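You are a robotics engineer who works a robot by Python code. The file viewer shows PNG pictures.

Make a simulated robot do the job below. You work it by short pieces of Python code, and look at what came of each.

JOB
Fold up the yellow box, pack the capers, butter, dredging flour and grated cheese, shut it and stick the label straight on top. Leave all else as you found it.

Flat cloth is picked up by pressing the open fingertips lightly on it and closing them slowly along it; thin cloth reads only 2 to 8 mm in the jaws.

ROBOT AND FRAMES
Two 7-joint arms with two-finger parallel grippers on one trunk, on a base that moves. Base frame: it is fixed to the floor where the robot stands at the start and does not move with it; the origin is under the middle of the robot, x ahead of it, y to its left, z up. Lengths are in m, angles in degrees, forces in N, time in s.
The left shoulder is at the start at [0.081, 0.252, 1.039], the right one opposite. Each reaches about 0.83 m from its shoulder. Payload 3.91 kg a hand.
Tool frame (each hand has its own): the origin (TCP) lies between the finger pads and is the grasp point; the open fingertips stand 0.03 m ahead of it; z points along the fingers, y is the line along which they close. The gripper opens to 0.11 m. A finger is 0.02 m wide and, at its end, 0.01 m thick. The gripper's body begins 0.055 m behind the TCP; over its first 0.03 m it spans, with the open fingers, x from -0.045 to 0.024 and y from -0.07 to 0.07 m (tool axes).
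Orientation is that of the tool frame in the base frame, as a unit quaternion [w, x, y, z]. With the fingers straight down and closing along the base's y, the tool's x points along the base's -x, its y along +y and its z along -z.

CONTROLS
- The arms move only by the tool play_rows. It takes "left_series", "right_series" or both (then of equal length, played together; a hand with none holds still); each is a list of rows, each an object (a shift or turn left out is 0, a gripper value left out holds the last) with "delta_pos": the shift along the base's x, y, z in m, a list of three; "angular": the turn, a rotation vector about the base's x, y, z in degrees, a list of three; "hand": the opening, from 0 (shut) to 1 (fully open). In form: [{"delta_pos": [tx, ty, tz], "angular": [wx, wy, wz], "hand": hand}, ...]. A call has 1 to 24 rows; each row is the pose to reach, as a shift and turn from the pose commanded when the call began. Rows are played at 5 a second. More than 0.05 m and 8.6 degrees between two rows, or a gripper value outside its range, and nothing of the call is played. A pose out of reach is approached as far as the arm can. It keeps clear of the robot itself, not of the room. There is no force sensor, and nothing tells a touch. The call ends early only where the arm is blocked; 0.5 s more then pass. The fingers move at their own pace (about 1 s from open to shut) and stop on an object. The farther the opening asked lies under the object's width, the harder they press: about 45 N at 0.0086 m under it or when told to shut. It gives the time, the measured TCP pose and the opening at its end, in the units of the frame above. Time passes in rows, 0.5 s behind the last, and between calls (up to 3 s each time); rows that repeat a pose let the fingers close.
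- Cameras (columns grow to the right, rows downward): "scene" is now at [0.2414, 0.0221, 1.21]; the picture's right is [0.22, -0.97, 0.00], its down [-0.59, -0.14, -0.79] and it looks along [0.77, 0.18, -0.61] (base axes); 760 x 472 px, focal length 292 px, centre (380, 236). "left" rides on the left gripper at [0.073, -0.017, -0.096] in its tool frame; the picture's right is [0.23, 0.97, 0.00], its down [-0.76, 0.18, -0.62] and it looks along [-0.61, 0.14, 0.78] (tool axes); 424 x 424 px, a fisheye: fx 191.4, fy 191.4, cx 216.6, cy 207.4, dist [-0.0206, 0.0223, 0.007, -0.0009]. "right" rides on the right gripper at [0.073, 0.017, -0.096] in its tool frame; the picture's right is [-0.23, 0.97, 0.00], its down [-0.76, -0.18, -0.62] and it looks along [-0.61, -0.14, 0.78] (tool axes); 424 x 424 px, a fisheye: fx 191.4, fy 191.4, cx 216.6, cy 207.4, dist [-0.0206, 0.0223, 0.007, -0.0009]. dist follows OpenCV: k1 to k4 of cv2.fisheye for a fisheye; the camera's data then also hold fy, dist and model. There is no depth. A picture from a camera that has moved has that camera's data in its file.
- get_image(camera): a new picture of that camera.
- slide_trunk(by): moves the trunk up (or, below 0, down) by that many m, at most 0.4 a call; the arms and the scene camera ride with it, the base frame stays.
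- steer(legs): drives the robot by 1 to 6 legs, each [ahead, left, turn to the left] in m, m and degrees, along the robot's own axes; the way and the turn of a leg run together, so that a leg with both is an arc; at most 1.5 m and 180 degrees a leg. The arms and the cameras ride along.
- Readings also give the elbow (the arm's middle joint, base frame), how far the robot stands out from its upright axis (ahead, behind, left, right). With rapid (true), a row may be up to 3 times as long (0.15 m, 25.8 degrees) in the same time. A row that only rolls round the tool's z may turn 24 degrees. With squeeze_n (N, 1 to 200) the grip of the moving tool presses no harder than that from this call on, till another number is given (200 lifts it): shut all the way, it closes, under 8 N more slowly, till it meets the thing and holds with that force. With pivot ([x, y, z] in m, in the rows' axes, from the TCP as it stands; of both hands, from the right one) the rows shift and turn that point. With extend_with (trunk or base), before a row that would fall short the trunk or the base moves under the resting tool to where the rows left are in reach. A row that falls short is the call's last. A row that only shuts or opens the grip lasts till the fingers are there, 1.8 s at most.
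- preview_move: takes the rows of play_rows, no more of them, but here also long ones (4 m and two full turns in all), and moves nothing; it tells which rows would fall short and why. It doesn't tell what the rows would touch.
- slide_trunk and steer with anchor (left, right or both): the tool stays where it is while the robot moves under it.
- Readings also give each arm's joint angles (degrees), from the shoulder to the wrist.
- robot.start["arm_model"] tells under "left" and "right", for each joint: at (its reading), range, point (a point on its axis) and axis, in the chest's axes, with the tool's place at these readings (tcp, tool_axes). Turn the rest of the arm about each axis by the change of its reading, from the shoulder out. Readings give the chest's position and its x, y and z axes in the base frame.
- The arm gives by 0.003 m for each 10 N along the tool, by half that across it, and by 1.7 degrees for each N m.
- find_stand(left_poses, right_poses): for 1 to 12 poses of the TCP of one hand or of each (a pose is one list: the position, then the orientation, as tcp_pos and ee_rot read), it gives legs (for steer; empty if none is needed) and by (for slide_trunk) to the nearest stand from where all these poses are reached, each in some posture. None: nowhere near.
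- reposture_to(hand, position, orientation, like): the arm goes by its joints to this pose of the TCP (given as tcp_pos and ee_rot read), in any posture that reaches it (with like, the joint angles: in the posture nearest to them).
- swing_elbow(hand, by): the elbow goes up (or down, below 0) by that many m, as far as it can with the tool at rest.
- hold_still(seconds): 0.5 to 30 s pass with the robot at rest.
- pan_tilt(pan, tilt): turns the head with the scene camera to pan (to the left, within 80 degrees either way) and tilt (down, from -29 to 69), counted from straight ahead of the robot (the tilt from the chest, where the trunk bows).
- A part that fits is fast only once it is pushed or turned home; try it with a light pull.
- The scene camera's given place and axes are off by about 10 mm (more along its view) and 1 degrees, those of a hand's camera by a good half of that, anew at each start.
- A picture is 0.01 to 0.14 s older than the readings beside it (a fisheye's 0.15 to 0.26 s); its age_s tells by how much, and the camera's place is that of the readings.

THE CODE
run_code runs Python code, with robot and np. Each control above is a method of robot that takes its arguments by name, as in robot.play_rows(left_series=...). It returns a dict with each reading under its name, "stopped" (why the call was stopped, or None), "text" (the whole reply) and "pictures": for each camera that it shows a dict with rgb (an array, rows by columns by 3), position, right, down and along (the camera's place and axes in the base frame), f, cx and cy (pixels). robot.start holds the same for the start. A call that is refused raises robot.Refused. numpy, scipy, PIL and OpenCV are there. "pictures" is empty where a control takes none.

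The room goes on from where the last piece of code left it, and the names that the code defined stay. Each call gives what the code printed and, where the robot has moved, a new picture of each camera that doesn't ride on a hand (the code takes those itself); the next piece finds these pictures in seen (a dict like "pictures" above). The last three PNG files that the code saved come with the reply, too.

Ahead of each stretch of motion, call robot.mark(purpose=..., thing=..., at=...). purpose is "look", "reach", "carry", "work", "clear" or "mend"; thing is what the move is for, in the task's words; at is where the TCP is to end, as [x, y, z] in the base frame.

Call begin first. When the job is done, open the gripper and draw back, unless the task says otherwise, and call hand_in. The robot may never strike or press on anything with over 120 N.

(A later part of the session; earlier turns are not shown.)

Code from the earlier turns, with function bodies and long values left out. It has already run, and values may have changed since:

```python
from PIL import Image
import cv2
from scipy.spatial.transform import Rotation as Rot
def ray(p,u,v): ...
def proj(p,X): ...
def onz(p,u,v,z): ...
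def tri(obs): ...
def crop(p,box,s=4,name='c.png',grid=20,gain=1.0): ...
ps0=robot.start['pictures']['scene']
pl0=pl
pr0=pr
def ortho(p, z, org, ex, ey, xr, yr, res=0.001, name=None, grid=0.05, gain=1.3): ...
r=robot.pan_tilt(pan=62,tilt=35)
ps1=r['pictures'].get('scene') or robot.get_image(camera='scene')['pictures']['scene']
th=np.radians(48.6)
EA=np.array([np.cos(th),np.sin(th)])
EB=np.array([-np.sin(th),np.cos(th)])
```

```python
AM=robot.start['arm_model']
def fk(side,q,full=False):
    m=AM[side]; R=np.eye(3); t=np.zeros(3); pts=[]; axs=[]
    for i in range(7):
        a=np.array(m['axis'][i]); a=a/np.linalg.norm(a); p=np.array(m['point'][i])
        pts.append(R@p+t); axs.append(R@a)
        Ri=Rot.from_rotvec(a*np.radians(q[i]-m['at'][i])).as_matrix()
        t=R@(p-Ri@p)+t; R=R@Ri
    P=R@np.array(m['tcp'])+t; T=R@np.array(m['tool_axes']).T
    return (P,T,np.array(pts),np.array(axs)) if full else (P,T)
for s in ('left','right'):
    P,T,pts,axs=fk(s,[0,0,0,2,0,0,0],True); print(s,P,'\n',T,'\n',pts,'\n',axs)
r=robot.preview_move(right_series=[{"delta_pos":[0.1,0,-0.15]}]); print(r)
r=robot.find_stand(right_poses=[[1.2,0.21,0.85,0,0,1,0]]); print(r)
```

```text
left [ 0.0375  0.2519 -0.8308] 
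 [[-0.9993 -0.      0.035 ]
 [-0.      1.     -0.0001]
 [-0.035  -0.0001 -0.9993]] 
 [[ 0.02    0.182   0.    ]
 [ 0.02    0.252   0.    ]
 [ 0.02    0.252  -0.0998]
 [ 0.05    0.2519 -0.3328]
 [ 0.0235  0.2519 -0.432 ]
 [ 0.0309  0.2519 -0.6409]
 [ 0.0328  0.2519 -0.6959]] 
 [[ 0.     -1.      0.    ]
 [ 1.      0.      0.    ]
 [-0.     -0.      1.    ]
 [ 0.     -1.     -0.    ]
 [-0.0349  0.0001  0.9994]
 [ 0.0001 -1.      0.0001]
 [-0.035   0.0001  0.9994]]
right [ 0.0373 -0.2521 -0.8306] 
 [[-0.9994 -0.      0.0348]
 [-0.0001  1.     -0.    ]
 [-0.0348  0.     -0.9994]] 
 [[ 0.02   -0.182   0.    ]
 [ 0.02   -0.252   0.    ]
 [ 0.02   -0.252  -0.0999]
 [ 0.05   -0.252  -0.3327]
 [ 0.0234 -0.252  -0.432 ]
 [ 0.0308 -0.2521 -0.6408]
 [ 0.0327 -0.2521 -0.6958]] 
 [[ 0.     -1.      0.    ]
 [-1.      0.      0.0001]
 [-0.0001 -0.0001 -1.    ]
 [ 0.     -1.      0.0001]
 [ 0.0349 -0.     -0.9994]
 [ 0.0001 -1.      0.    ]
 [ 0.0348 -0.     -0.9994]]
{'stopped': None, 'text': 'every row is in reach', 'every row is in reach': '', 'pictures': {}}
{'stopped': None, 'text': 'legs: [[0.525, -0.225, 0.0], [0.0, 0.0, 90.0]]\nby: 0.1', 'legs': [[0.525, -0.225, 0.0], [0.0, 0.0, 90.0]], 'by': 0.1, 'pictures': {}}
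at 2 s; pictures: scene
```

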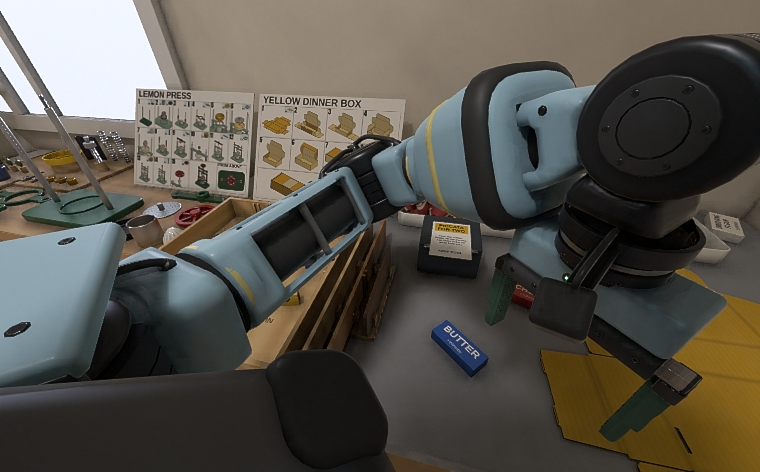

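```python
from scipy.optimize import least_squares
LIM=np.array(AM['left']['range'])
def chest_of(r):
    return np.array(r['chest position']),np.array(r['chest axes']).T
def fkw(side,q,ch):
    P,T,pts,axs=fk(side,q,True); c,C=ch
    return c+C@P, C@T, c+pts@C.T, axs@C.T
def jac(P,pts,axs):
    return np.vstack([np.cross(axs,P-pts).T,axs.T])
def ikstep(side,q,ch,Pd,Td,n=40,lim=True):
    q=np.array(q,float)
    for _ in range(n):
        P,T,pts,axs=fkw(side,q,ch)
        e=np.r_[Pd-P,0.25*Rot.from_matrix(Td@T.T).as_rotvec()]
        if np.linalg.norm(e)<1e-4: break
        J=jac(P,pts,axs); J[3:]*=0.25
        w=np.ones(7)
        for k in range(3):
            Jw=J*w
            dq=np.degrees(Jw.T@np.linalg.solve(Jw@Jw.T+1e-4*np.eye(6),e))
            bad=((q+dq>LIM[:,1])&(dq>0)&(q>LIM[:,1]-0.5))|((q+dq<LIM[:,0])&(dq<0)&(q<LIM[:,0]+0.5))
            if not (bad&(w>0)).any(): break
            w[bad]=0
        m=np.abs(dq).max()
        if m>15: dq*=15/m
        q=np.clip(q+dq,LIM[:,0],LIM[:,1])
    return q,np.linalg.norm(e)
def iksols(side,ch,Pd,Td,n=40,seed=0):
    rg=np.random.default_rng(seed); out=[]
    for _ in range(n):
        q0=LIM[:,0]+rg.random(7)*(LIM[:,1]-LIM[:,0]); q0[0]=rg.uniform(0,130); q0[1]=rg.uniform(-10,70); q0[2]=rg.uniform(-80,50); q0[3]=rg.uniform(50,130)
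        q,e=ikstep(side,q0,ch,Pd,Td,60)
        if e<1e-3: out.append((q,fkw(side,q,ch)[2][3]))
    return out
DOWN=np.diag([-1.,1,-1])
def pitchR(d): return Rot.from_euler('y',d,degrees=True).as_matrix()
for nm,ch in (('now',chest_of(robot.start)),('up',(np.array([-0.05,0,1.26]),pitchR(5)))):
  for P in ([0.45,-0.2,0.85],[0.40,-0.1,0.92],[0.55,-0.3,0.85]):
    s=iksols('right',ch,np.array(P),DOWN,20)
    s.sort(key=lambda a:-a[1][1])
    print(nm,P,len(s),[(np.round(a[0]),np.round(a[1],2)) for a in s[:1]+s[-1:]])
```

```text
now [0.45, -0.2, 0.85] 12 [(array([ 169.,   28., -147.,  120.,  -63.,   48., -119.]), array([ 0.31, -0.4 ,  1.23])), (array([113.,  48., -77., 120.,  86., -98.,  71.]), array([ 0.32, -0.48,  1.  ]))]
now [0.4, -0.1, 0.92] 13 [(array([ 170.,   23., -126.,  123.,  -58.,   59., -103.]), array([ 0.31, -0.36,  1.25])), (array([-44., 147.,  90., 123., 103., -90.,  90.]), array([ 0.37, -0.41,  1.1 ]))]
now [0.55, -0.3, 0.85] 12 [(array([ 160.,   38., -144.,   97.,  -62.,   61., -143.]), array([ 0.32, -0.45,  1.18])), (array([ 115.,   51.,  -77.,   97.,  -95.,   96., -135.]), array([ 0.31, -0.49,  1.01]))]
up [0.45, -0.2, 0.85] 16 [(array([ 35., -23.,  22.,  80., 149., 101., 164.]), array([ 0.15, -0.13,  1.  ])), (array([  70.,   32.,  -89.,   80., -109.,   74., -130.]), array([ 0.24, -0.41,  1.13]))]
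up [0.4, -0.1, 0.92] 11 [(array([ 114.,    6., -146.,   94.,  -64.,   38., -115.]), array([ 0.29, -0.27,  1.34])), (array([ 77.,  26., -91.,  94.,  73., -82.,  69.]), array([ 0.27, -0.37,  1.16]))]
up [0.55, -0.3, 0.85] 16 [(array([ 65., -12.,  60.,  40., 126.,  81., 157.]), array([ 0.26, -0.21,  1.11])), (array([ 76.,  24., -96.,  40.,  89., -68.,  18.]), array([ 0.27, -0.36,  1.15]))]
at 2 s; pictures: none, as the robot has not moved
```

```python
def show(r):
    for k in ('stopped','t','left_tcp_pos','left_ee_rot','left_finger_gap','left_joint angles','left_elbow','right_tcp_pos','right_ee_rot','right_finger_gap','right_joint angles','right_elbow','trunk travel left (down, up)','robot x, y, heading','stands out','chest position','chest axes','head pan, tilt'):
        if k in r: print(k,r[k])
robot.mark(purpose="reach",thing="yellow box",at=[0.4042,0.1528,0.9889])
r=robot.slide_trunk(by=0.16,anchor='both')
print(r['text']); last=r
```

```text
t: 4.7
left_tcp_pos: [0.4052, 0.1517, 0.988]
left_ee_rot: [-0.001, 0.0, 1.0, 0.0]
left_finger_gap: 0.11
left_joint angles: [93.9, 39.8, -77.1, 119.1, 81.3, -98.3, 77.4]
left_elbow: [0.3105, 0.4422, 1.1365]
right_tcp_pos: [0.3263, -0.1635, 1.0238]
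right_ee_rot: [-0.001, 0.0, 1.0, 0.0]
right_finger_gap: 0.11
right_joint angles: [95.4, 44.2, -73.2, 135.5, 88.3, -102.0, 89.7]
right_elbow: [0.2966, -0.464, 1.1532]
trunk travel left (down, up): [-0.46, 0.054]
robot x, y, heading: [0.0003, 0.0021, -0.3]
stands out: [0.45, 0.28, 0.512, 0.535]
chest position: [0.0228, 0.0006, 1.2102]
chest axes: [[0.9452, 0.0, -0.3266], [0.0, 1.0, 0.0], [0.3266, 0.0, 0.9452]]
head pan, tilt: [61.9, 35.0]
at 5 s; pictures: scene
```

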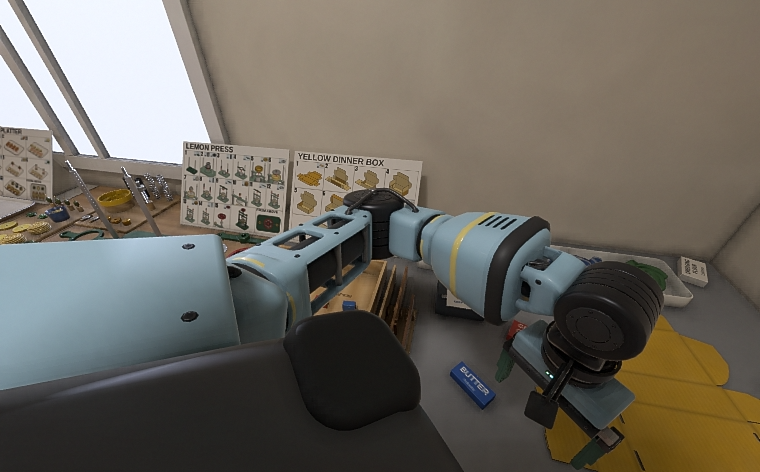

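```python
W=np.array([[EA[0],EB[0],0],[EA[1],EB[1],0],[0,0,1.]])   # table axes -> base
def t2b(p): return W@np.array(p,float)
def b2t(p): return W.T@np.array(p,float)
def leg_to(r,A,B,head):
    x,y,h=r['robot x, y, heading']; d=t2b([A,B,0])[:2]-np.array([x,y]); h_=np.radians(h)
    d=np.array([[np.cos(h_),np.sin(h_)],[-np.sin(h_),np.cos(h_)]])@d
    t=np.radians(head-h)
    V=np.eye(2) if abs(t)<1e-4 else np.array([[np.sin(t),-(1-np.cos(t))],[1-np.cos(t),np.sin(t)]])/t
    v=np.linalg.solve(V,d); return [float(v[0]),float(v[1]),float(head-h)]
leg=leg_to(last,-0.04,-0.27,48.6); print(leg)
robot.mark(purpose="reach",thing="yellow box",at=list(t2b([0.286,-0.433,1.024])))
r=robot.steer(legs=[leg]); show(r)
r=robot.pan_tilt(pan=-22,tilt=52); last=r
print(b2t(r['robot x, y, heading'][:2]+[0]))
```

```text
[0.07650788304935602, -0.27232682138423764, 48.9]
stopped None
t 7.8
left_tcp_pos [0.3274, 0.1947, 0.9889]
left_ee_rot [0.0, -0.415, 0.91, 0.001]
left_finger_gap 0.11
left_joint angles [93.9, 39.8, -77.0, 119.2, 81.4, -98.3, 77.4]
left_elbow [0.0445, 0.3131, 1.1397]
right_tcp_pos [0.5152, -0.0712, 1.0251]
right_ee_rot [0.001, -0.415, 0.91, 0.0]
right_finger_gap 0.11
right_joint angles [95.5, 44.2, -73.1, 135.6, 88.5, -102.0, 89.8]
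right_elbow [0.7195, -0.2938, 1.149]
trunk travel left (down, up) [-0.46, 0.055]
robot x, y, heading [0.1751, -0.2107, 48.9]
stands out [0.449, 0.28, 0.512, 0.534]
chest position [0.1928, -0.1935, 1.2093]
chest axes [[0.6206, 0.7131, -0.3263], [-0.7545, 0.6563, -0.0006], [0.2137, 0.2466, 0.9453]]
head pan, tilt [61.9, 35.0]
[-0.0421 -0.271   0.    ]
at 10 s; pictures: scene
```

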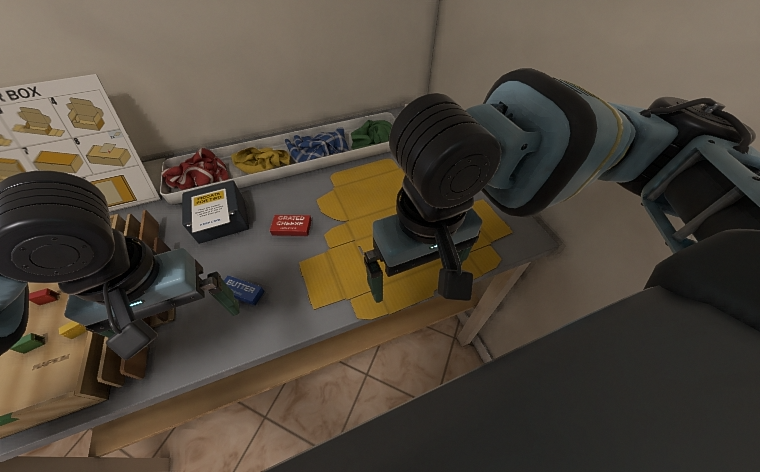

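```python
def pic(c):
    return robot.get_image(camera=c)['pictures'][c]
def save(p,name,s=2,gain=1.25):
    im=np.clip(p['rgb']*gain,0,255).astype(np.uint8)
    Image.fromarray(cv2.resize(im,None,fx=s,fy=s,interpolation=cv2.INTER_CUBIC)).save(name)
def avgpic(c,n=4):
    ps=[pic(c) for _ in range(n)]; p=dict(ps[-1]); p['rgb']=np.mean([q['rgb'].astype(float) for q in ps],0).round().astype(np.uint8); return p
ps2=avgpic('scene'); pr2=avgpic('right'); pl2=avgpic('left')
print({a:b for a,b in ps2.items() if a!='rgb'})
save(pr2,'r.png'); save(pl2,'l.png')
ortho(ps2,0.815,(0,0),EA,EB,(0.25,1.1),(-0.9,0.1),res=0.0008,name='o.png',grid=0.05)
```

```text
{'position': array([ 0.3032, -0.1159,  1.3636]), 'right': array([ 0.4557, -0.8901,  0.    ]), 'down': array([-0.7006, -0.3587, -0.6168]), 'along': array([ 0.549 ,  0.2811, -0.7871]), 'f': 291.8, 'cx': 380.0, 'cy': 236.0, 'age_s': 0.023}
at 10 s; pictures: r.png, l.png, o.png
```

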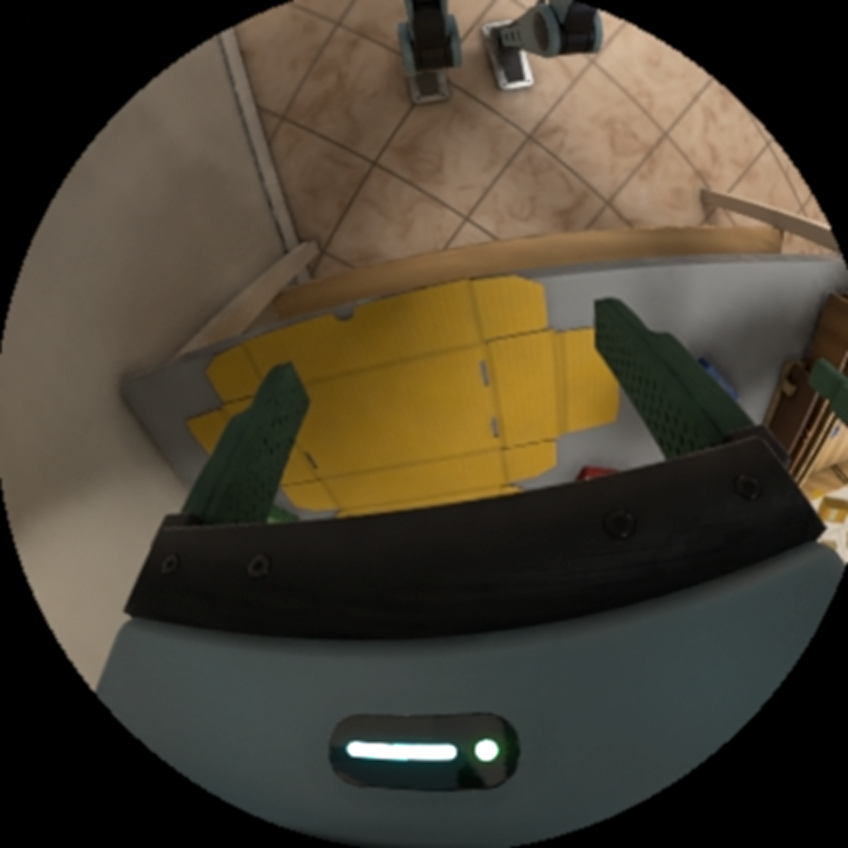

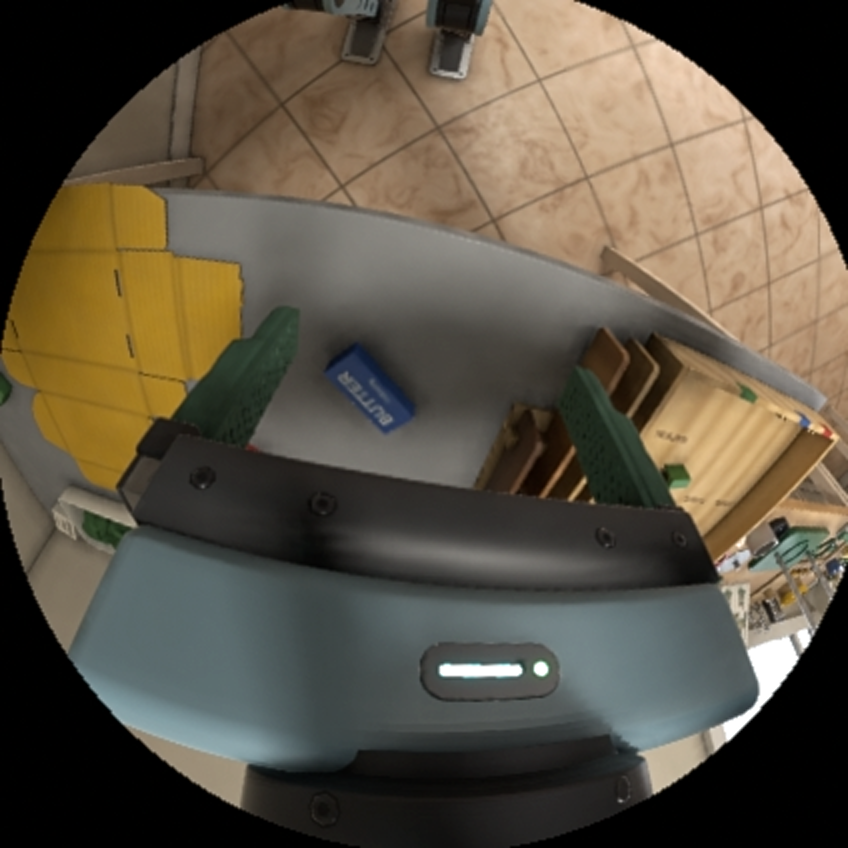

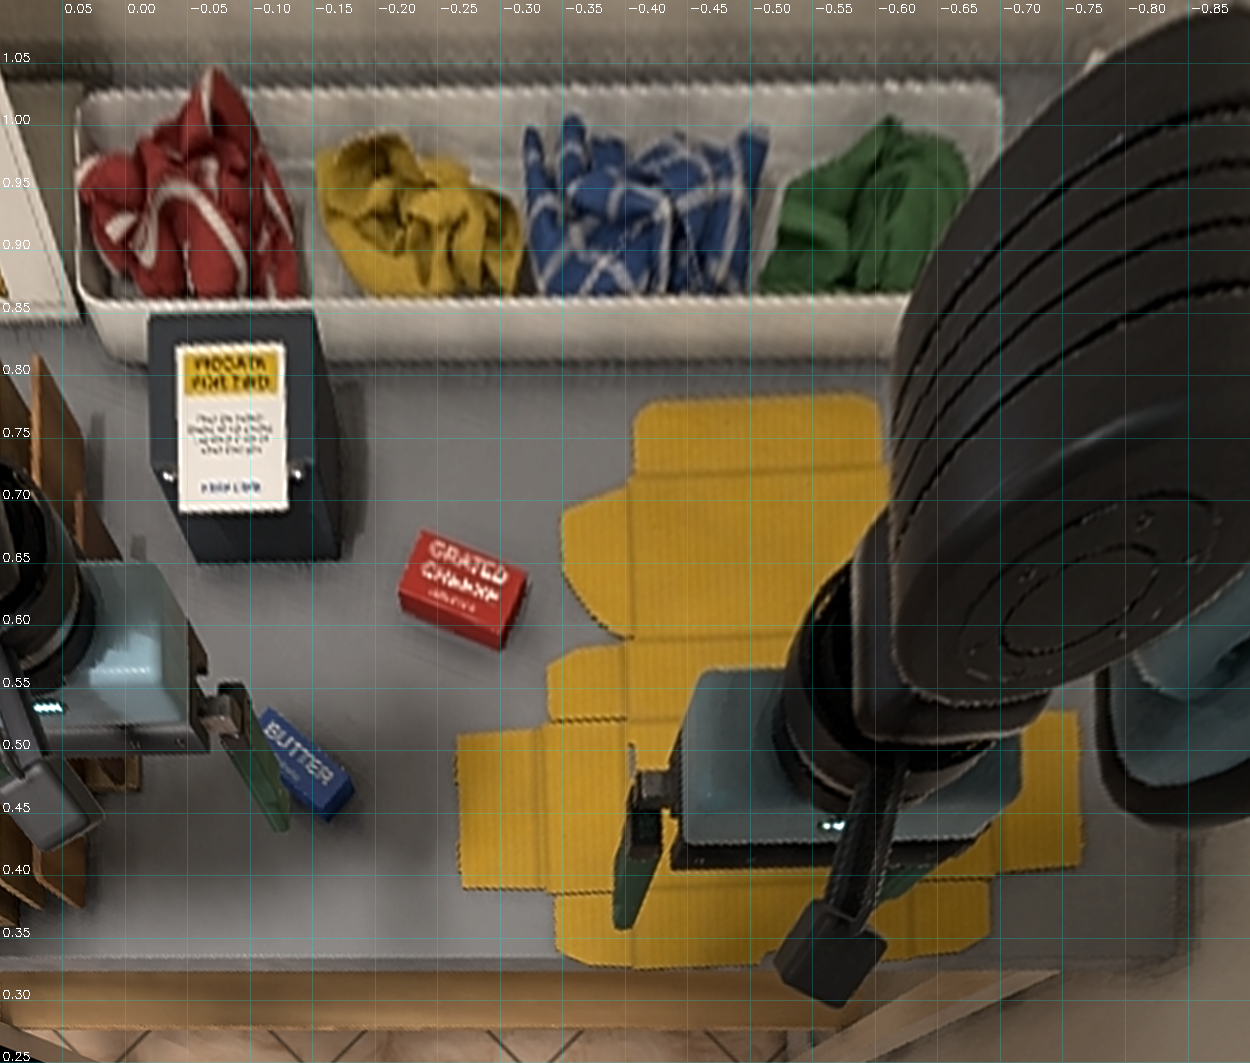

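```python
ortho(pr2,0.815,(0,0),EA,EB,(0.30,0.62),(-0.8,-0.2),res=0.0005,name='o.png',grid=0.05,gain=1.6)
ortho(pl2,0.815,(0,0),EA,EB,(0.30,0.80),(-0.7,-0.05),res=0.0005,name='o2.png',grid=0.05,gain=1.6)
ortho(ps0,0.815,(0,0),EA,EB,(0.30,0.80),(-0.8,-0.2),res=0.0005,name='o3.png',grid=0.05,gain=1.6)
```

```text
at 10 s; pictures: o.png, o2.png, o3.png
```

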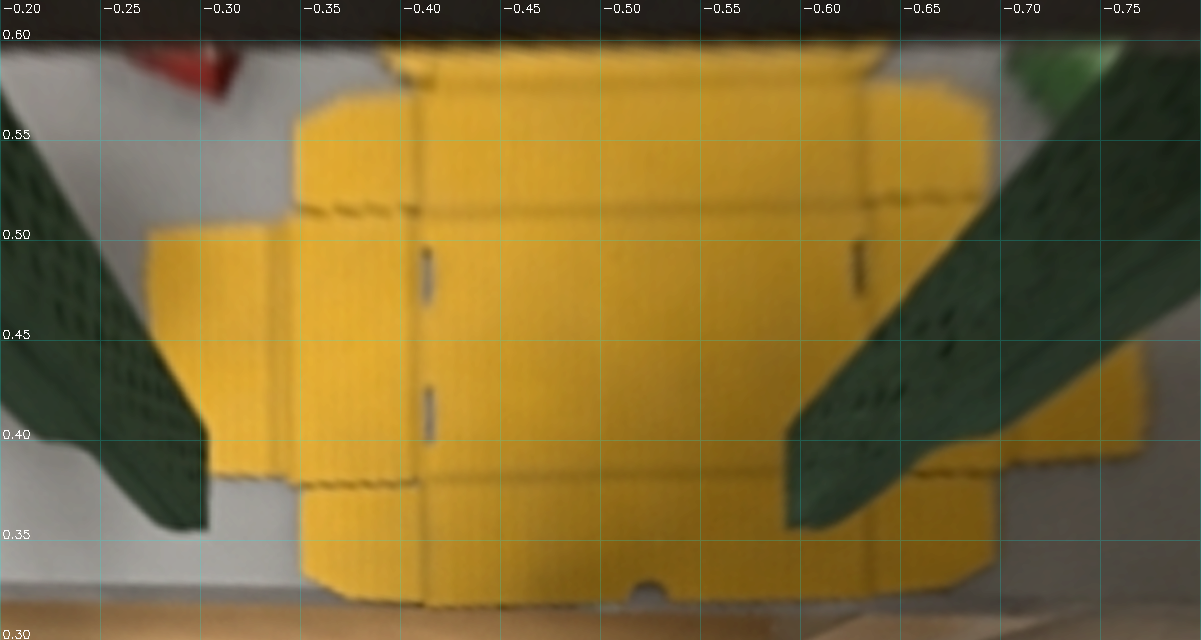

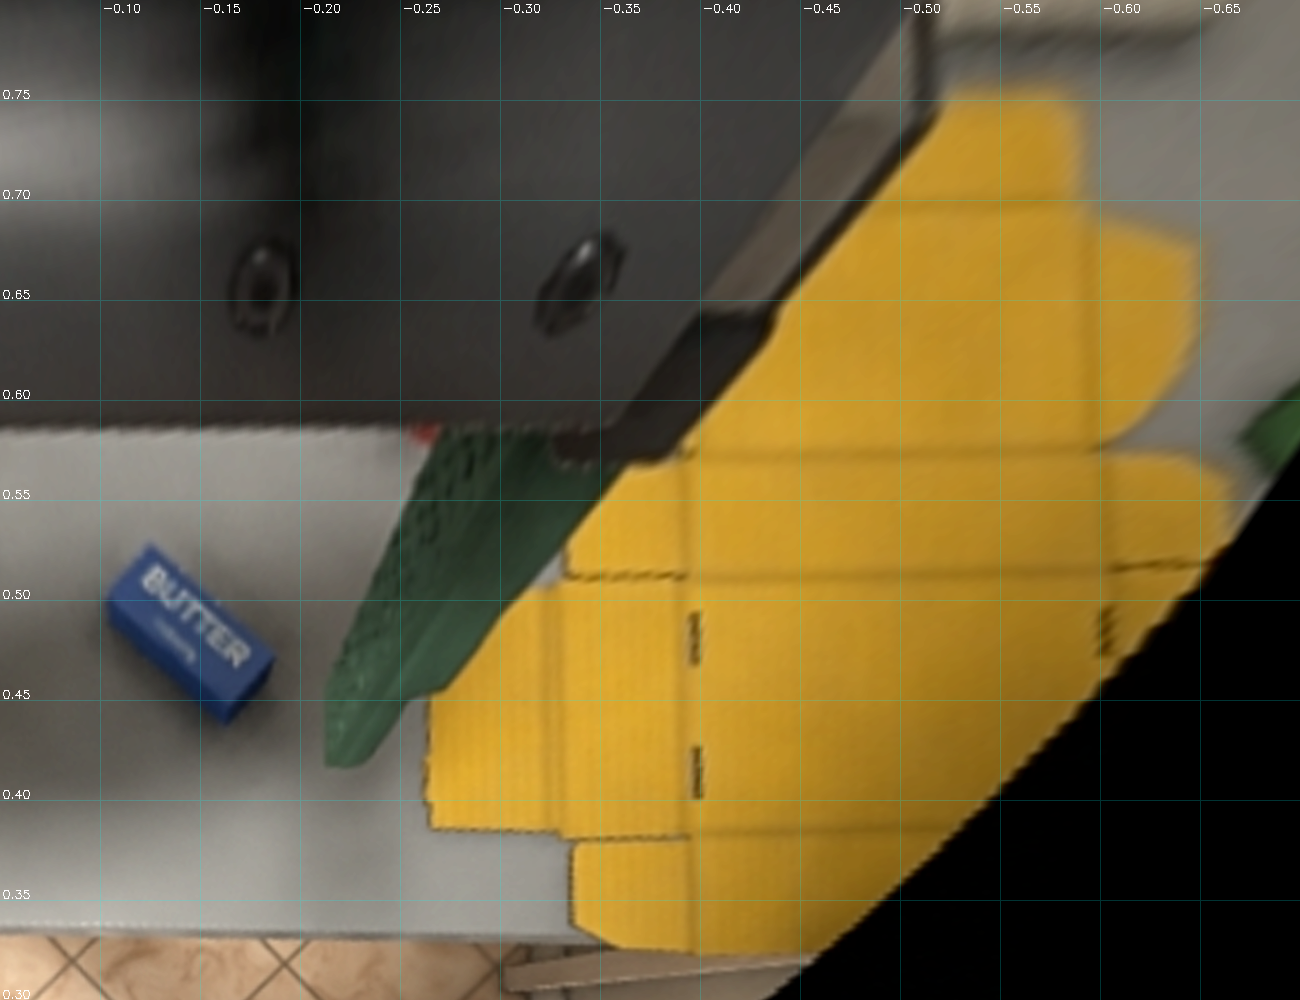

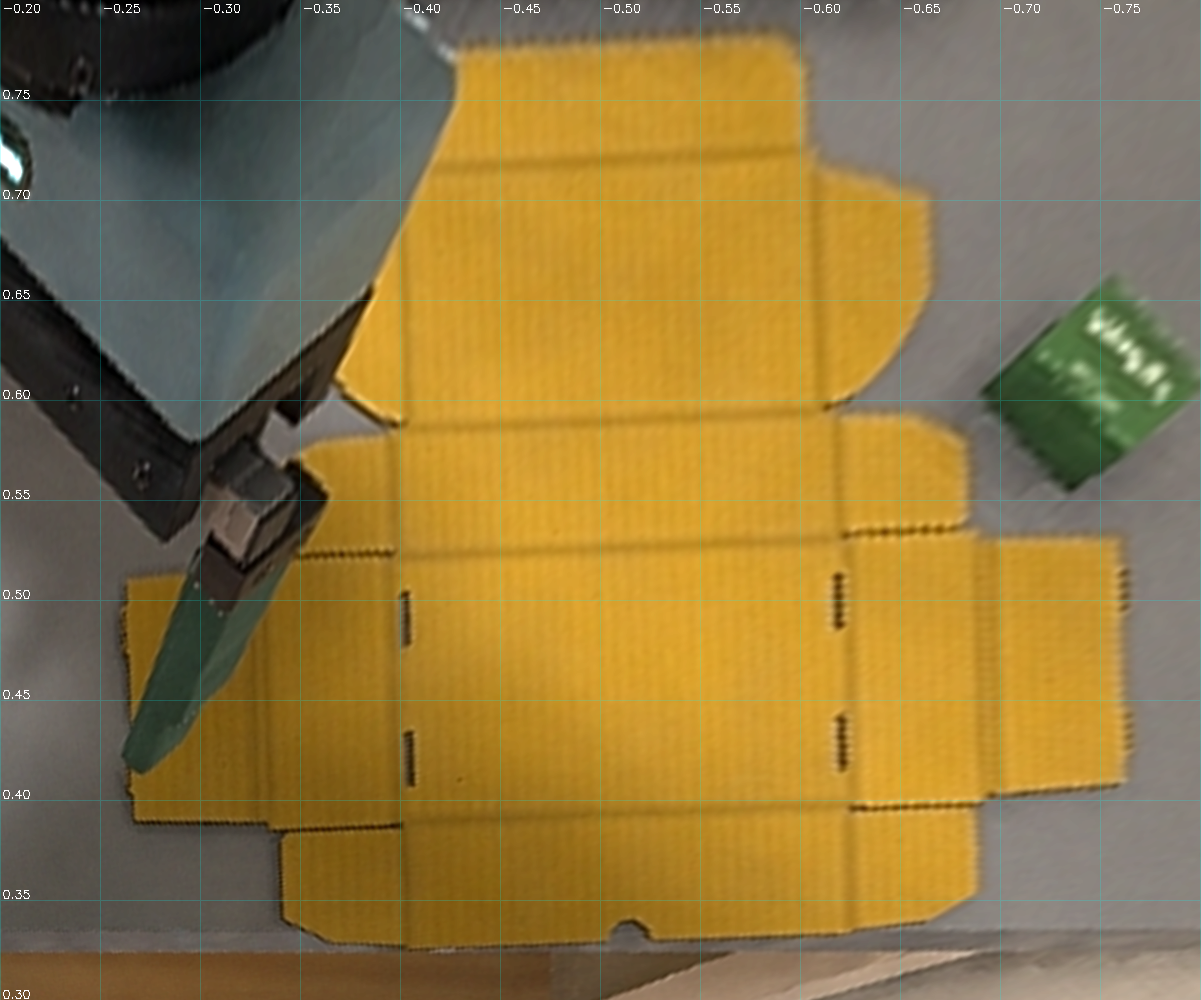

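```python
def patch(p,A,B,z,half,res):
    a=np.arange(half,-half-1e-9,-res); AA,BB=np.meshgrid(A+a,B+a,indexing='ij')
    P=np.stack([AA,BB,np.full_like(AA,z)],-1)@W.T
    uv=proj(p,P.reshape(-1,3)).reshape(AA.shape+(2,)).astype(np.float32)
    return cv2.remap(p['rgb'],uv[...,0],uv[...,1],cv2.INTER_CUBIC)
def feat(im,s1=1.5,s2=10):
    g=np.log(im.astype(np.float32)+12)
    return cv2.GaussianBlur(g,(0,0),s1)-cv2.GaussianBlur(g,(0,0),s2)
def match(pref,p,A,B,z,half=0.022,srch=0.028,res=0.0005,s1=2.5):
    m=0.01*res/0.0005
    t=feat(patch(pref,A,B,z,half+m,res),s1); k=int(round(m/res)); t=t[k:-k,k:-k]
    s=feat(patch(p,A,B,z,half+srch,res),s1)
    c=cv2.matchTemplate(s,t,cv2.TM_CCOEFF_NORMED); i,j=np.unravel_index(c.argmax(),c.shape)
    n=(c.shape[0]-1)/2
    return A-(i-n)*res,B-(j-n)*res,float(c.max())
views={'s0':ps0,'s1':ps1,'s2':ps2,'l0':pl0,'r0':pr0,'l2':pl2,'r2':pr2}
def o3(x,y): return (0.80-y*0.0005,-0.2-x*0.0005)
F=[('s0',)+o3(*xy) for xy in [(410,760),(405,620),(842,742),(838,600),(403,826),(396,552),(852,808),(843,536),(272,828),(135,820),(128,580),(1125,783),(1120,540),(978,803),(970,529),(630,925),(828,408),(403,425),(815,150),(795,42),(930,195),(290,925),(975,895),(960,435)]]
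F+=[('s2',0.783,-0.415),('s2',0.715,-0.405),('s2',0.69,-0.35),('s2',0.57,-0.34),('s2',0.523,-0.337),('s2',0.389,-0.268),('s2',0.511,-0.265),('s2',0.386,-0.338)]
OBS=[]
for k,(rf,A,B) in enumerate(F):
    row=[]
    for nm,p in views.items():
        if nm==rf: a,b,c=A,B,1.0
        else: a,b,c=match(views[rf],p,A,B,0.815)
        if c>0.72:
            OBS.append((nm,k,proj(p,t2b([a,b,0.815]))[0])); row.append('%s(%.0f,%.0f|%.2f)'%(nm,(a-A)*1e3,(b-B)*1e3,c))
    print(k,round(A,3),round(B,3),' '.join(row))
ims=[ortho(views[n],0.0,(0,0),EA,EB,(-0.3,0.9),(-0.95,0.45),res=0.003,grid=0.1,gain=1.5) for n in ('s0','s2','l0','r0','l2','r2')]
Image.fromarray(np.vstack([np.hstack(ims[:3]),np.hstack(ims[3:])])).save('o.png')
```

```text
0 0.42 -0.405 s0(0,0|1.00) s1(-2,1|0.88) l2(-7,7|0.91)
1 0.49 -0.403 s0(0,0|1.00) l2(-11,6|0.84)
2 0.429 -0.621 s0(0,0|1.00)
3 0.5 -0.619 s0(0,0|1.00)
4 0.387 -0.402 s0(0,0|1.00) l2(-6,7|0.79) r2(-9,-10|0.74)
5 0.524 -0.398 s0(0,0|1.00) s2(1,-3|0.92) l2(-11,5|0.89)
6 0.396 -0.626 s0(0,0|1.00)
7 0.532 -0.621 s0(0,0|1.00) l2(-16,15|0.80) r2(-14,-10|0.75)
8 0.386 -0.336 s0(0,0|1.00) s2(1,-3|0.84) l2(-5,4|0.89) r2(-7,-10|0.73)
9 0.39 -0.268 s0(0,0|1.00) s1(-2,1|0.94) s2(1,-3|0.86) l0(-2,0|0.87) r0(-5,-3|0.83) l2(-4,2|0.87)
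10 0.51 -0.264 s0(0,0|1.00)
11 0.409 -0.762 s0(0,0|1.00) s2(-1,-2|0.89) r2(-15,-9|0.83)
12 0.53 -0.76 s0(0,0|1.00)
13 0.399 -0.689 s0(0,0|1.00) s2(-1,-3|0.83)
14 0.536 -0.685 s0(0,0|1.00)
15 0.338 -0.515 s0(0,0|1.00) r2(-11,-9|0.82)
16 0.596 -0.614 s0(0,0|1.00) l2(-20,15|0.85)
17 0.588 -0.402 s0(0,0|1.00) s2(2,-3|0.77)
18 0.725 -0.608 s0(0,0|1.00) l2(-25,14|0.79)
19 0.779 -0.598 s0(0,0|1.00)
20 0.703 -0.665 s0(0,0|1.00) l2(-25,16|0.73)
21 0.338 -0.345 s0(0,0|1.00)
22 0.353 -0.688 s0(0,0|1.00) s2(-1,-3|0.77) r2(-13,-9|0.86)
23 0.583 -0.68 s0(0,0|1.00)
24 0.783 -0.415 s2(0,0|1.00)
25 0.715 -0.405 s2(0,0|1.00)
26 0.69 -0.35 s2(0,0|1.00)
27 0.57 -0.34 s2(0,0|1.00) r2(-10,-10|0.89)
28 0.523 -0.337 s2(0,0|1.00) r2(-9,-9|0.78)
29 0.389 -0.268 s0(-1,3|0.87) s1(-2,4|0.79) s2(0,0|1.00) l0(-3,3|0.77) r0(-6,0|0.80) l2(-4,4|0.83)
30 0.511 -0.265 s0(-2,3|0.73) s1(-2,3|0.77) s2(0,0|1.00) l0(-8,1|0.82) r0(-7,-1|0.77)
31 0.386 -0.338 s0(-1,3|0.84) s2(0,0|1.00) l2(-5,7|0.75) r2(-8,-7|0.87)
at 10 s; pictures: o.png
```

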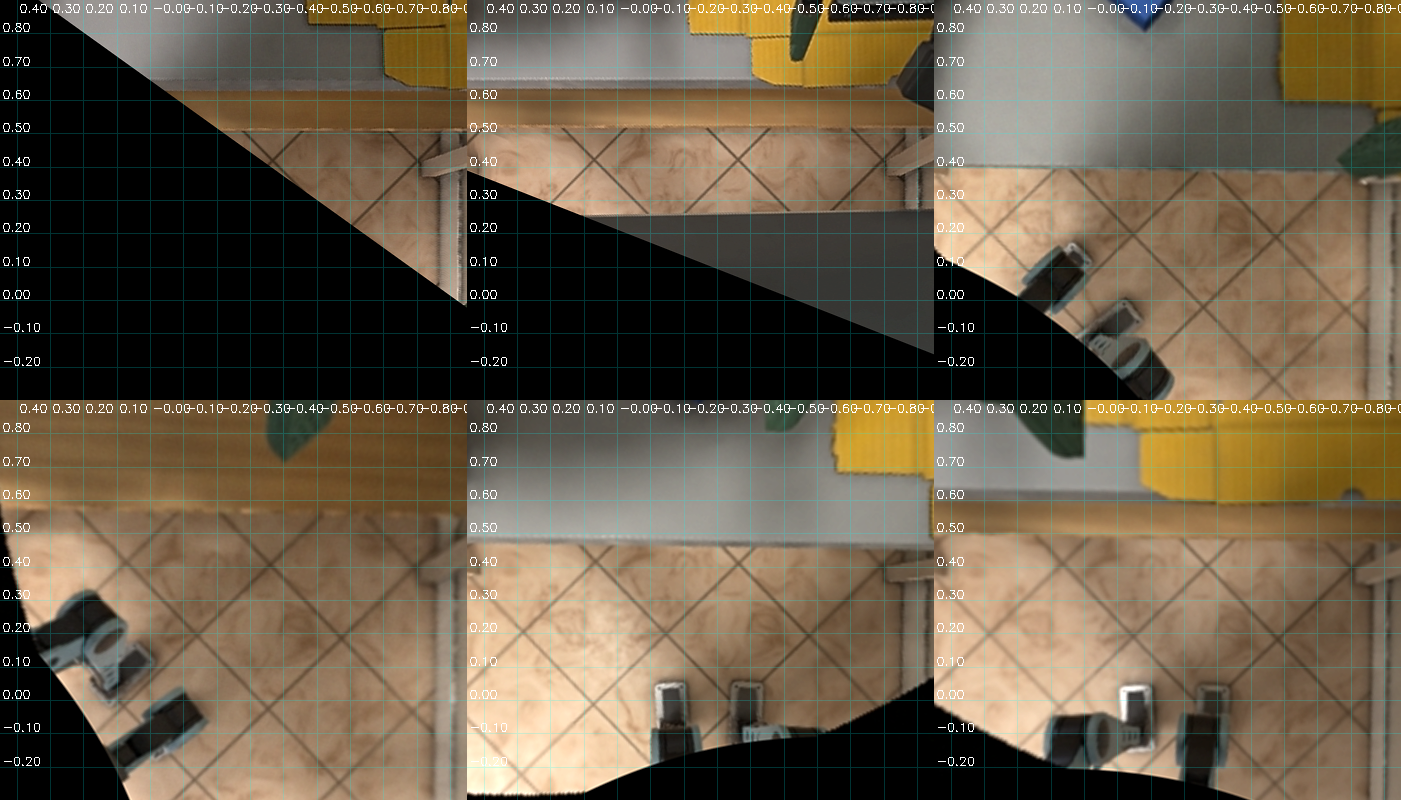

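```python
def cross_find(p,x,y,res=0.002,half=0.06,srch=0.04):
    a=np.arange(-(half+srch),half+srch+1e-9,res); X,Y=np.meshgrid(x+a,y+a,indexing='ij')
    uv=proj(p,np.stack([X,Y,0*X],-1).reshape(-1,3)).reshape(X.shape+(2,)).astype(np.float32)
    im=cv2.remap(p['rgb'],uv[...,0],uv[...,1],cv2.INTER_CUBIC).astype(np.float32)
    if (im[...,0]-im[...,2]).min()<3 or im.min()<15: return None
    g=np.log(im.mean(2)+5); g=g-cv2.GaussianBlur(g,(0,0),8)
    b=np.arange(-half,half+1e-9,res); T=-np.maximum(np.exp(-b[:,None]**2/2/0.005**2),np.exp(-b[None,:]**2/2/0.005**2)).astype(np.float32)
    c=cv2.matchTemplate(g,T,cv2.TM_CCOEFF_NORMED); i,j=np.unravel_index(c.argmax(),c.shape)
    if min(i,j)==0 or max(i,j)==c.shape[0]-1: return None
    di=0.5*(c[i-1,j]-c[i+1,j])/(c[i-1,j]-2*c[i,j]+c[i+1,j]); dj=0.5*(c[i,j-1]-c[i,j+1])/(c[i,j-1]-2*c[i,j]+c[i,j+1])
    return x-srch+(i+di)*res,y-srch+(j+dj)*res,float(c.max())
g0=t2b([0.19,-0.57,0])[:2]; print(g0, t2b([0.40,-0.36,0]), t2b([-0.03,-0.35,0]))
FO=[]
for i in range(-4,3):
  for j in range(-3,5):
    x=g0[0]+0.303*i; y=g0[1]+0.303*j; row=[]
    for nm,p in views.items():
        f=cross_find(p,x,y)
        if f and f[2]>0.62: FO.append((nm,(i,j),proj(p,[f[0],f[1],0])[0])); row.append('%s(%.3f,%.3f|%.2f)'%((nm,)+f))
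    if row: print(i,j,' '.join(row))
```

```text
[ 0.5532 -0.2344] [0.5346 0.062  0.    ] [ 0.2427 -0.254   0.    ]
-2 -1 r0(-0.044,-0.574|0.83)
-2 1 l2(-0.061,0.039|0.81)
-2 2 l0(-0.076,0.341|0.83) l2(-0.076,0.341|0.83) r2(-0.082,0.338|0.87)
-1 -2 r0(0.276,-0.867|0.79)
-1 -1 l0(0.268,-0.554|0.79) r0(0.261,-0.560|0.79)
-1 0 l0(0.255,-0.251|0.77) r0(0.248,-0.252|0.79)
-1 1 l0(0.240,0.052|0.75) r0(0.234,0.054|0.77) l2(0.241,0.054|0.74) r2(0.236,0.047|0.76)
-1 2 s2(0.227,0.363|0.68) r0(0.220,0.359|0.87) l2(0.226,0.356|0.78) r2(0.222,0.351|0.85)
0 -1 l0(0.570,-0.540|0.71) r0(0.566,-0.545|0.72) r2(0.569,-0.551|0.63)
0 0 l0(0.557,-0.238|0.82) r0(0.553,-0.239|0.82) l2(0.558,-0.235|0.81) r2(0.557,-0.247|0.84)
0 1 s2(0.551,0.077|0.68) r0(0.539,0.068|0.85) l2(0.544,0.068|0.65) r2(0.542,0.060|0.85)
1 0 r0(0.855,-0.226|0.78) r2(0.859,-0.235|0.65)
at 10 s; pictures: none, as the robot has not moved
```

```python
a=crop(pl2,(85,140,175,230),s=7,name=None,gain=2.2,grid=10); b=crop(pl2,(260,170,350,260),s=7,name=None,gain=2.2,grid=10)
c=crop(pr2,(85,170,175,260),s=7,name=None,gain=2.2,grid=10); d=crop(pr2,(280,135,370,225),s=7,name=None,gain=2.2,grid=10)
Image.fromarray(np.vstack([np.hstack([a,b]),np.hstack([c,d])])).save('c.png')
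def toolpose(r,side):
    q=r[side+'_ee_rot']; return np.array(r[side+'_tcp_pos']),Rot.from_quat([q[1],q[2],q[3],q[0]]).as_matrix()
for side,p in (('left',pl2),('right',pr2)):
    P,T=toolpose(last,side)
    print(side,T.T@(p['position']-P))
    print(proj(p,[P+T@np.array([x,y,0.03]) for y in (-0.055,0.055) for x in (-0.01,0.01)]))
```

```text
left [ 0.0754 -0.0166 -0.0966]
[[146.1209 181.7995]
 [146.9673 159.5377]
 [274.6827 206.2536]
 [283.9905 187.5114]]
right [ 0.0721  0.0159 -0.0978]
[[158.4209 202.7595]
 [149.1249 183.6718]
 [287.6865 177.7819]
 [286.7012 155.175 ]]
at 10 s; pictures: c.png
```

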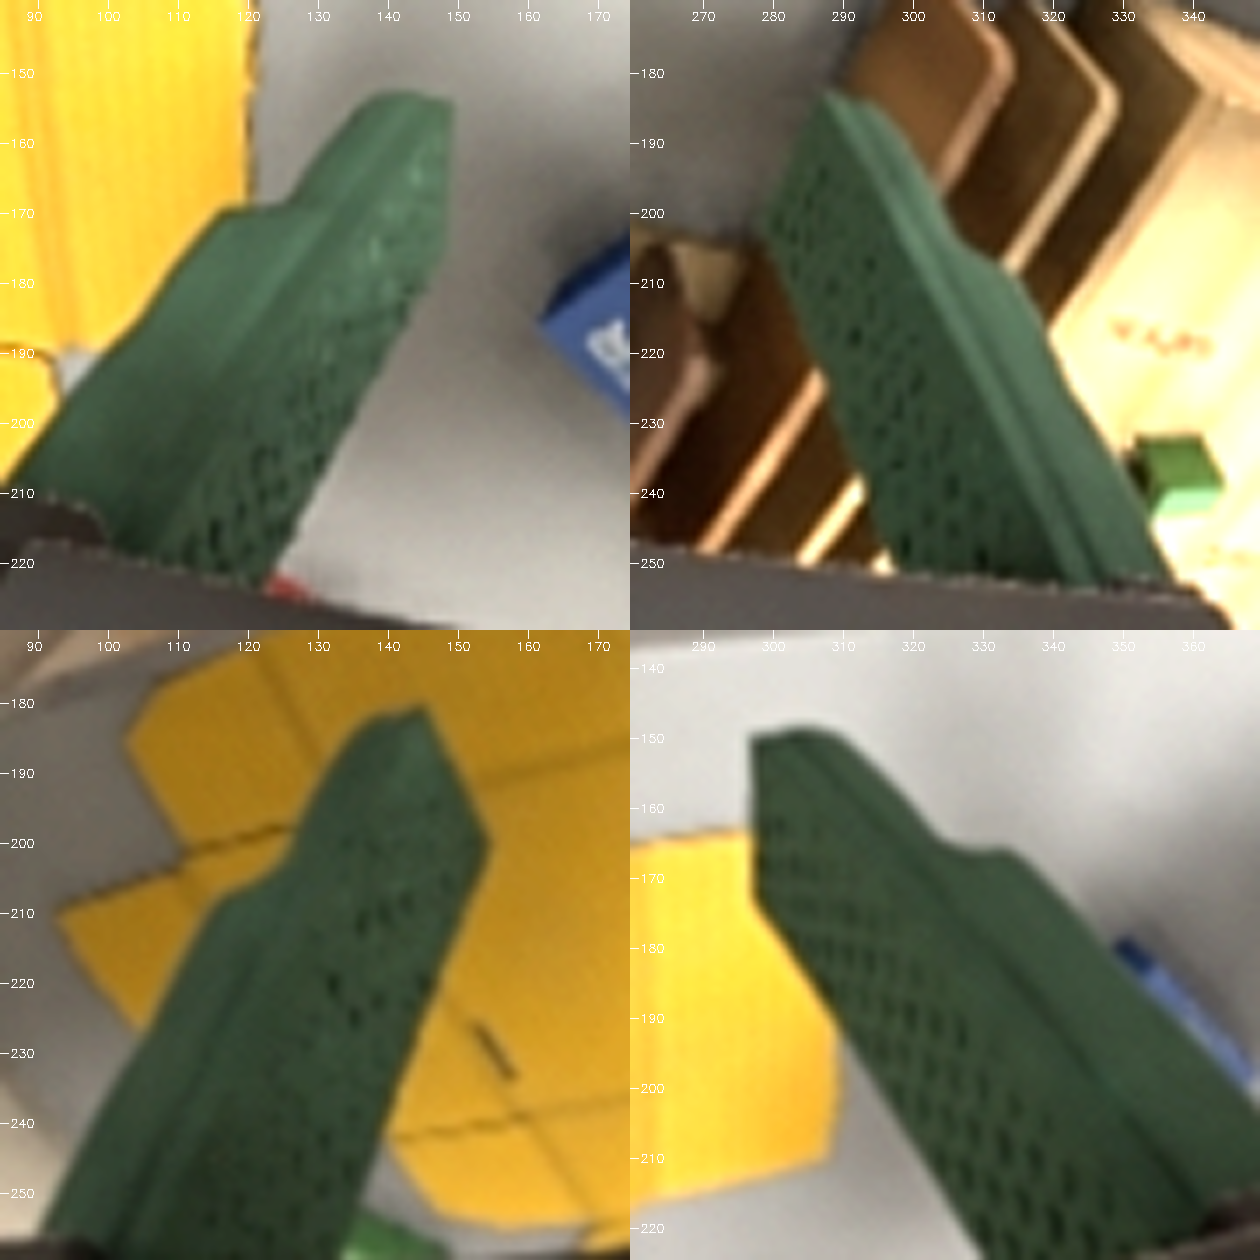

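```python
def corr(p,c):
    R=np.stack([p['right'],p['down'],p['along']],1); u,_,vt=np.linalg.svd(R); R=u@vt
    q=dict(p); q['position']=np.array(p['position'])+R@c[:3]; R2=R@Rot.from_rotvec(c[3:6]).as_matrix()
    q['right'],q['down'],q['along']=R2.T; return q
def nomcam(side):
    p=dict(pl2); s=1 if side=='left' else -1
    _,T=toolpose(robot.start,side); ref=pl0 if side=='left' else pr0
    p['position']=np.array([0.0735,-0.017*s,-0.096])
    for k in ('right','down','along'): p[k]=T.T@np.array(ref[k])
    return p
NC={s:nomcam(s) for s in ('left','right')}
FING={'left':[((0.01,-0.055),(149.2,154.2)),((-0.01,-0.055),(148.3,177.5)),((0.01,0.055),(287.7,182.3)),((-0.01,0.055),(277.8,201.0))],
      'right':[((0.01,-0.055),(145.0,180.3)),((-0.01,-0.055),(154.5,200.0)),((0.01,0.055),(296.7,149.6)),((-0.01,0.055),(297.2,172.5))]}
from collections import Counter
cnt=Counter(k for _,k,_ in OBS); ks=[k for k in cnt if cnt[k]>1]; OB=[o for o in OBS if o[1] in ks]
vn=list(views)
def unpack(x):
    C={'s':x[0:6],'l':x[6:12],'r':x[12:18]}; return C,x[18],x[19:23],x[23:26],x[26:26+6*len(vn)].reshape(-1,6),x[26+6*len(vn):].reshape(-1,2)
def resid(x):
    C,zt,g,fg,pv,pts=unpack(x); V={n:corr(views[n],C[n[0]]+pv[i]) for i,n in enumerate(vn)}; out=[]
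    for n,k,uv in OB: out+=list((proj(V[n],t2b([*pts[ks.index(k)],zt]))[0]-uv)/0.4)
    c,s=np.cos(g[3]),np.sin(g[3])
    for n,(i,j),uv in FO: out+=list((proj(V[n],[g[0]+g[2]*(c*i-s*j),g[1]+g[2]*(s*i+c*j),0])[0]-uv)/0.4)
    for sd in FING:
        cam=corr(NC[sd],C[sd[0]])
        for (fx,fy),uv in FING[sd]: out+=list((proj(cam,[fx*(1+fg[0]),fy*(1+fg[1]),0.03+fg[2]])[0]-np.array(uv))/0.6)
    out+=list(C['s']/[.01,.01,.015,.017,.017,.017])+list(C['l']/[.006,.006,.009,.01,.01,.01])+list(C['r']/[.006,.006,.009,.01,.01,.01])
    out+=list(fg/[0.1,0.01,0.001])+list((pv/[.001,.001,.001,.002,.002,.002]).ravel())
    return np.array(out)
x0=np.r_[np.zeros(18),0.815,0.557,-0.24,0.303,0.045,np.zeros(3),np.zeros(6*len(vn)),np.array([F[k][1:] for k in ks]).ravel()]
sol=least_squares(resid,x0,loss='soft_l1',x_scale=0.01)
C,zt,g,fg,pv,pts=unpack(sol.x); cov=np.linalg.inv(sol.jac.T@sol.jac)
print(C,zt,np.sqrt(cov[18,18]),g,fg,np.sqrt(np.mean(sol.fun**2))); print(np.sqrt(np.diag(cov))[:18]); print(pv)
for k,p in zip(ks,pts): print(k,p)
CAL={'scene':C['s'].copy(),'left':C['l'].copy(),'right':C['r'].copy()}
```

```text
{'s': array([ 0.0052, -0.0039,  0.0053, -0.0107,  0.0057,  0.0088]), 'l': array([-0.002 ,  0.0035, -0.0016,  0.0009,  0.0027, -0.0015]), 'r': array([-0.0039,  0.0032,  0.0126, -0.0009,  0.0077, -0.0012])} 0.8009086179021032 0.0023475497719199546 [ 0.5618 -0.2367  0.304   0.0502] [-0.0384  0.0132 -0.    ] 0.40043786543124005
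[0.0014 0.0018 0.0021 0.003  0.003  0.0027 0.0005 0.0008 0.0022 0.0027 0.0027 0.0028 0.0005 0.0008 0.002  0.0027 0.003  0.0025]
[[-0.0001 -0.0001  0.0001 -0.0001 -0.0002  0.0003]
 [ 0.0002  0.0003  0.0001 -0.0006  0.      0.0001]
 [-0.0001 -0.0002 -0.0002  0.0005  0.0002 -0.0003]
 [ 0.0006  0.0012  0.0002 -0.001   0.0007 -0.0006]
 [ 0.     -0.001  -0.0001  0.0005  0.     -0.0001]
 [-0.0009  0.0001 -0.0004  0.0006 -0.0004 -0.0005]
 [ 0.0001 -0.0015 -0.0004  0.0004  0.0004 -0.0002]]
0 [ 0.4236 -0.418 ]
1 [ 0.4948 -0.4157]
4 [ 0.39  -0.414]
5 [ 0.5298 -0.4113]
7 [ 0.5334 -0.6378]
8 [ 0.39   -0.3471]
9 [ 0.395  -0.2769]
11 [ 0.4064 -0.7793]
13 [ 0.3973 -0.7055]
15 [ 0.3379 -0.5296]
16 [ 0.5983 -0.6302]
17 [ 0.5942 -0.4152]
18 [ 0.7292 -0.6241]
20 [ 0.705 -0.682]
22 [ 0.3509 -0.704 ]
27 [ 0.5754 -0.35  ]
28 [ 0.5282 -0.3466]
29 [ 0.3934 -0.2748]
30 [ 0.5171 -0.2727]
31 [ 0.3895 -0.3461]
at 10 s; pictures: none, as the robot has not moved
```

```python
def cpic(c,n=3): return corr(avgpic(c,n),CAL[c])
V={n:corr(views[n],C[n[0]]) for n in views}
ZT=0.801
ortho(V['r2'],ZT,(0,0),EA,EB,(0.30,0.62),(-0.82,-0.22),res=0.0005,name='o.png',grid=0.05,gain=1.6)
ortho(V['s2'],ZT,(0,0),EA,EB,(0.25,1.1),(-0.9,0.1),res=0.0008,name='o2.png',grid=0.05,gain=1.4)
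ortho(V['s0'],ZT,(0,0),EA,EB,(0.30,0.82),(-0.82,-0.22),res=0.0005,name='o3.png',grid=0.05,gain=1.6)
```

```text
at 10 s; pictures: o.png, o2.png, o3.png
```

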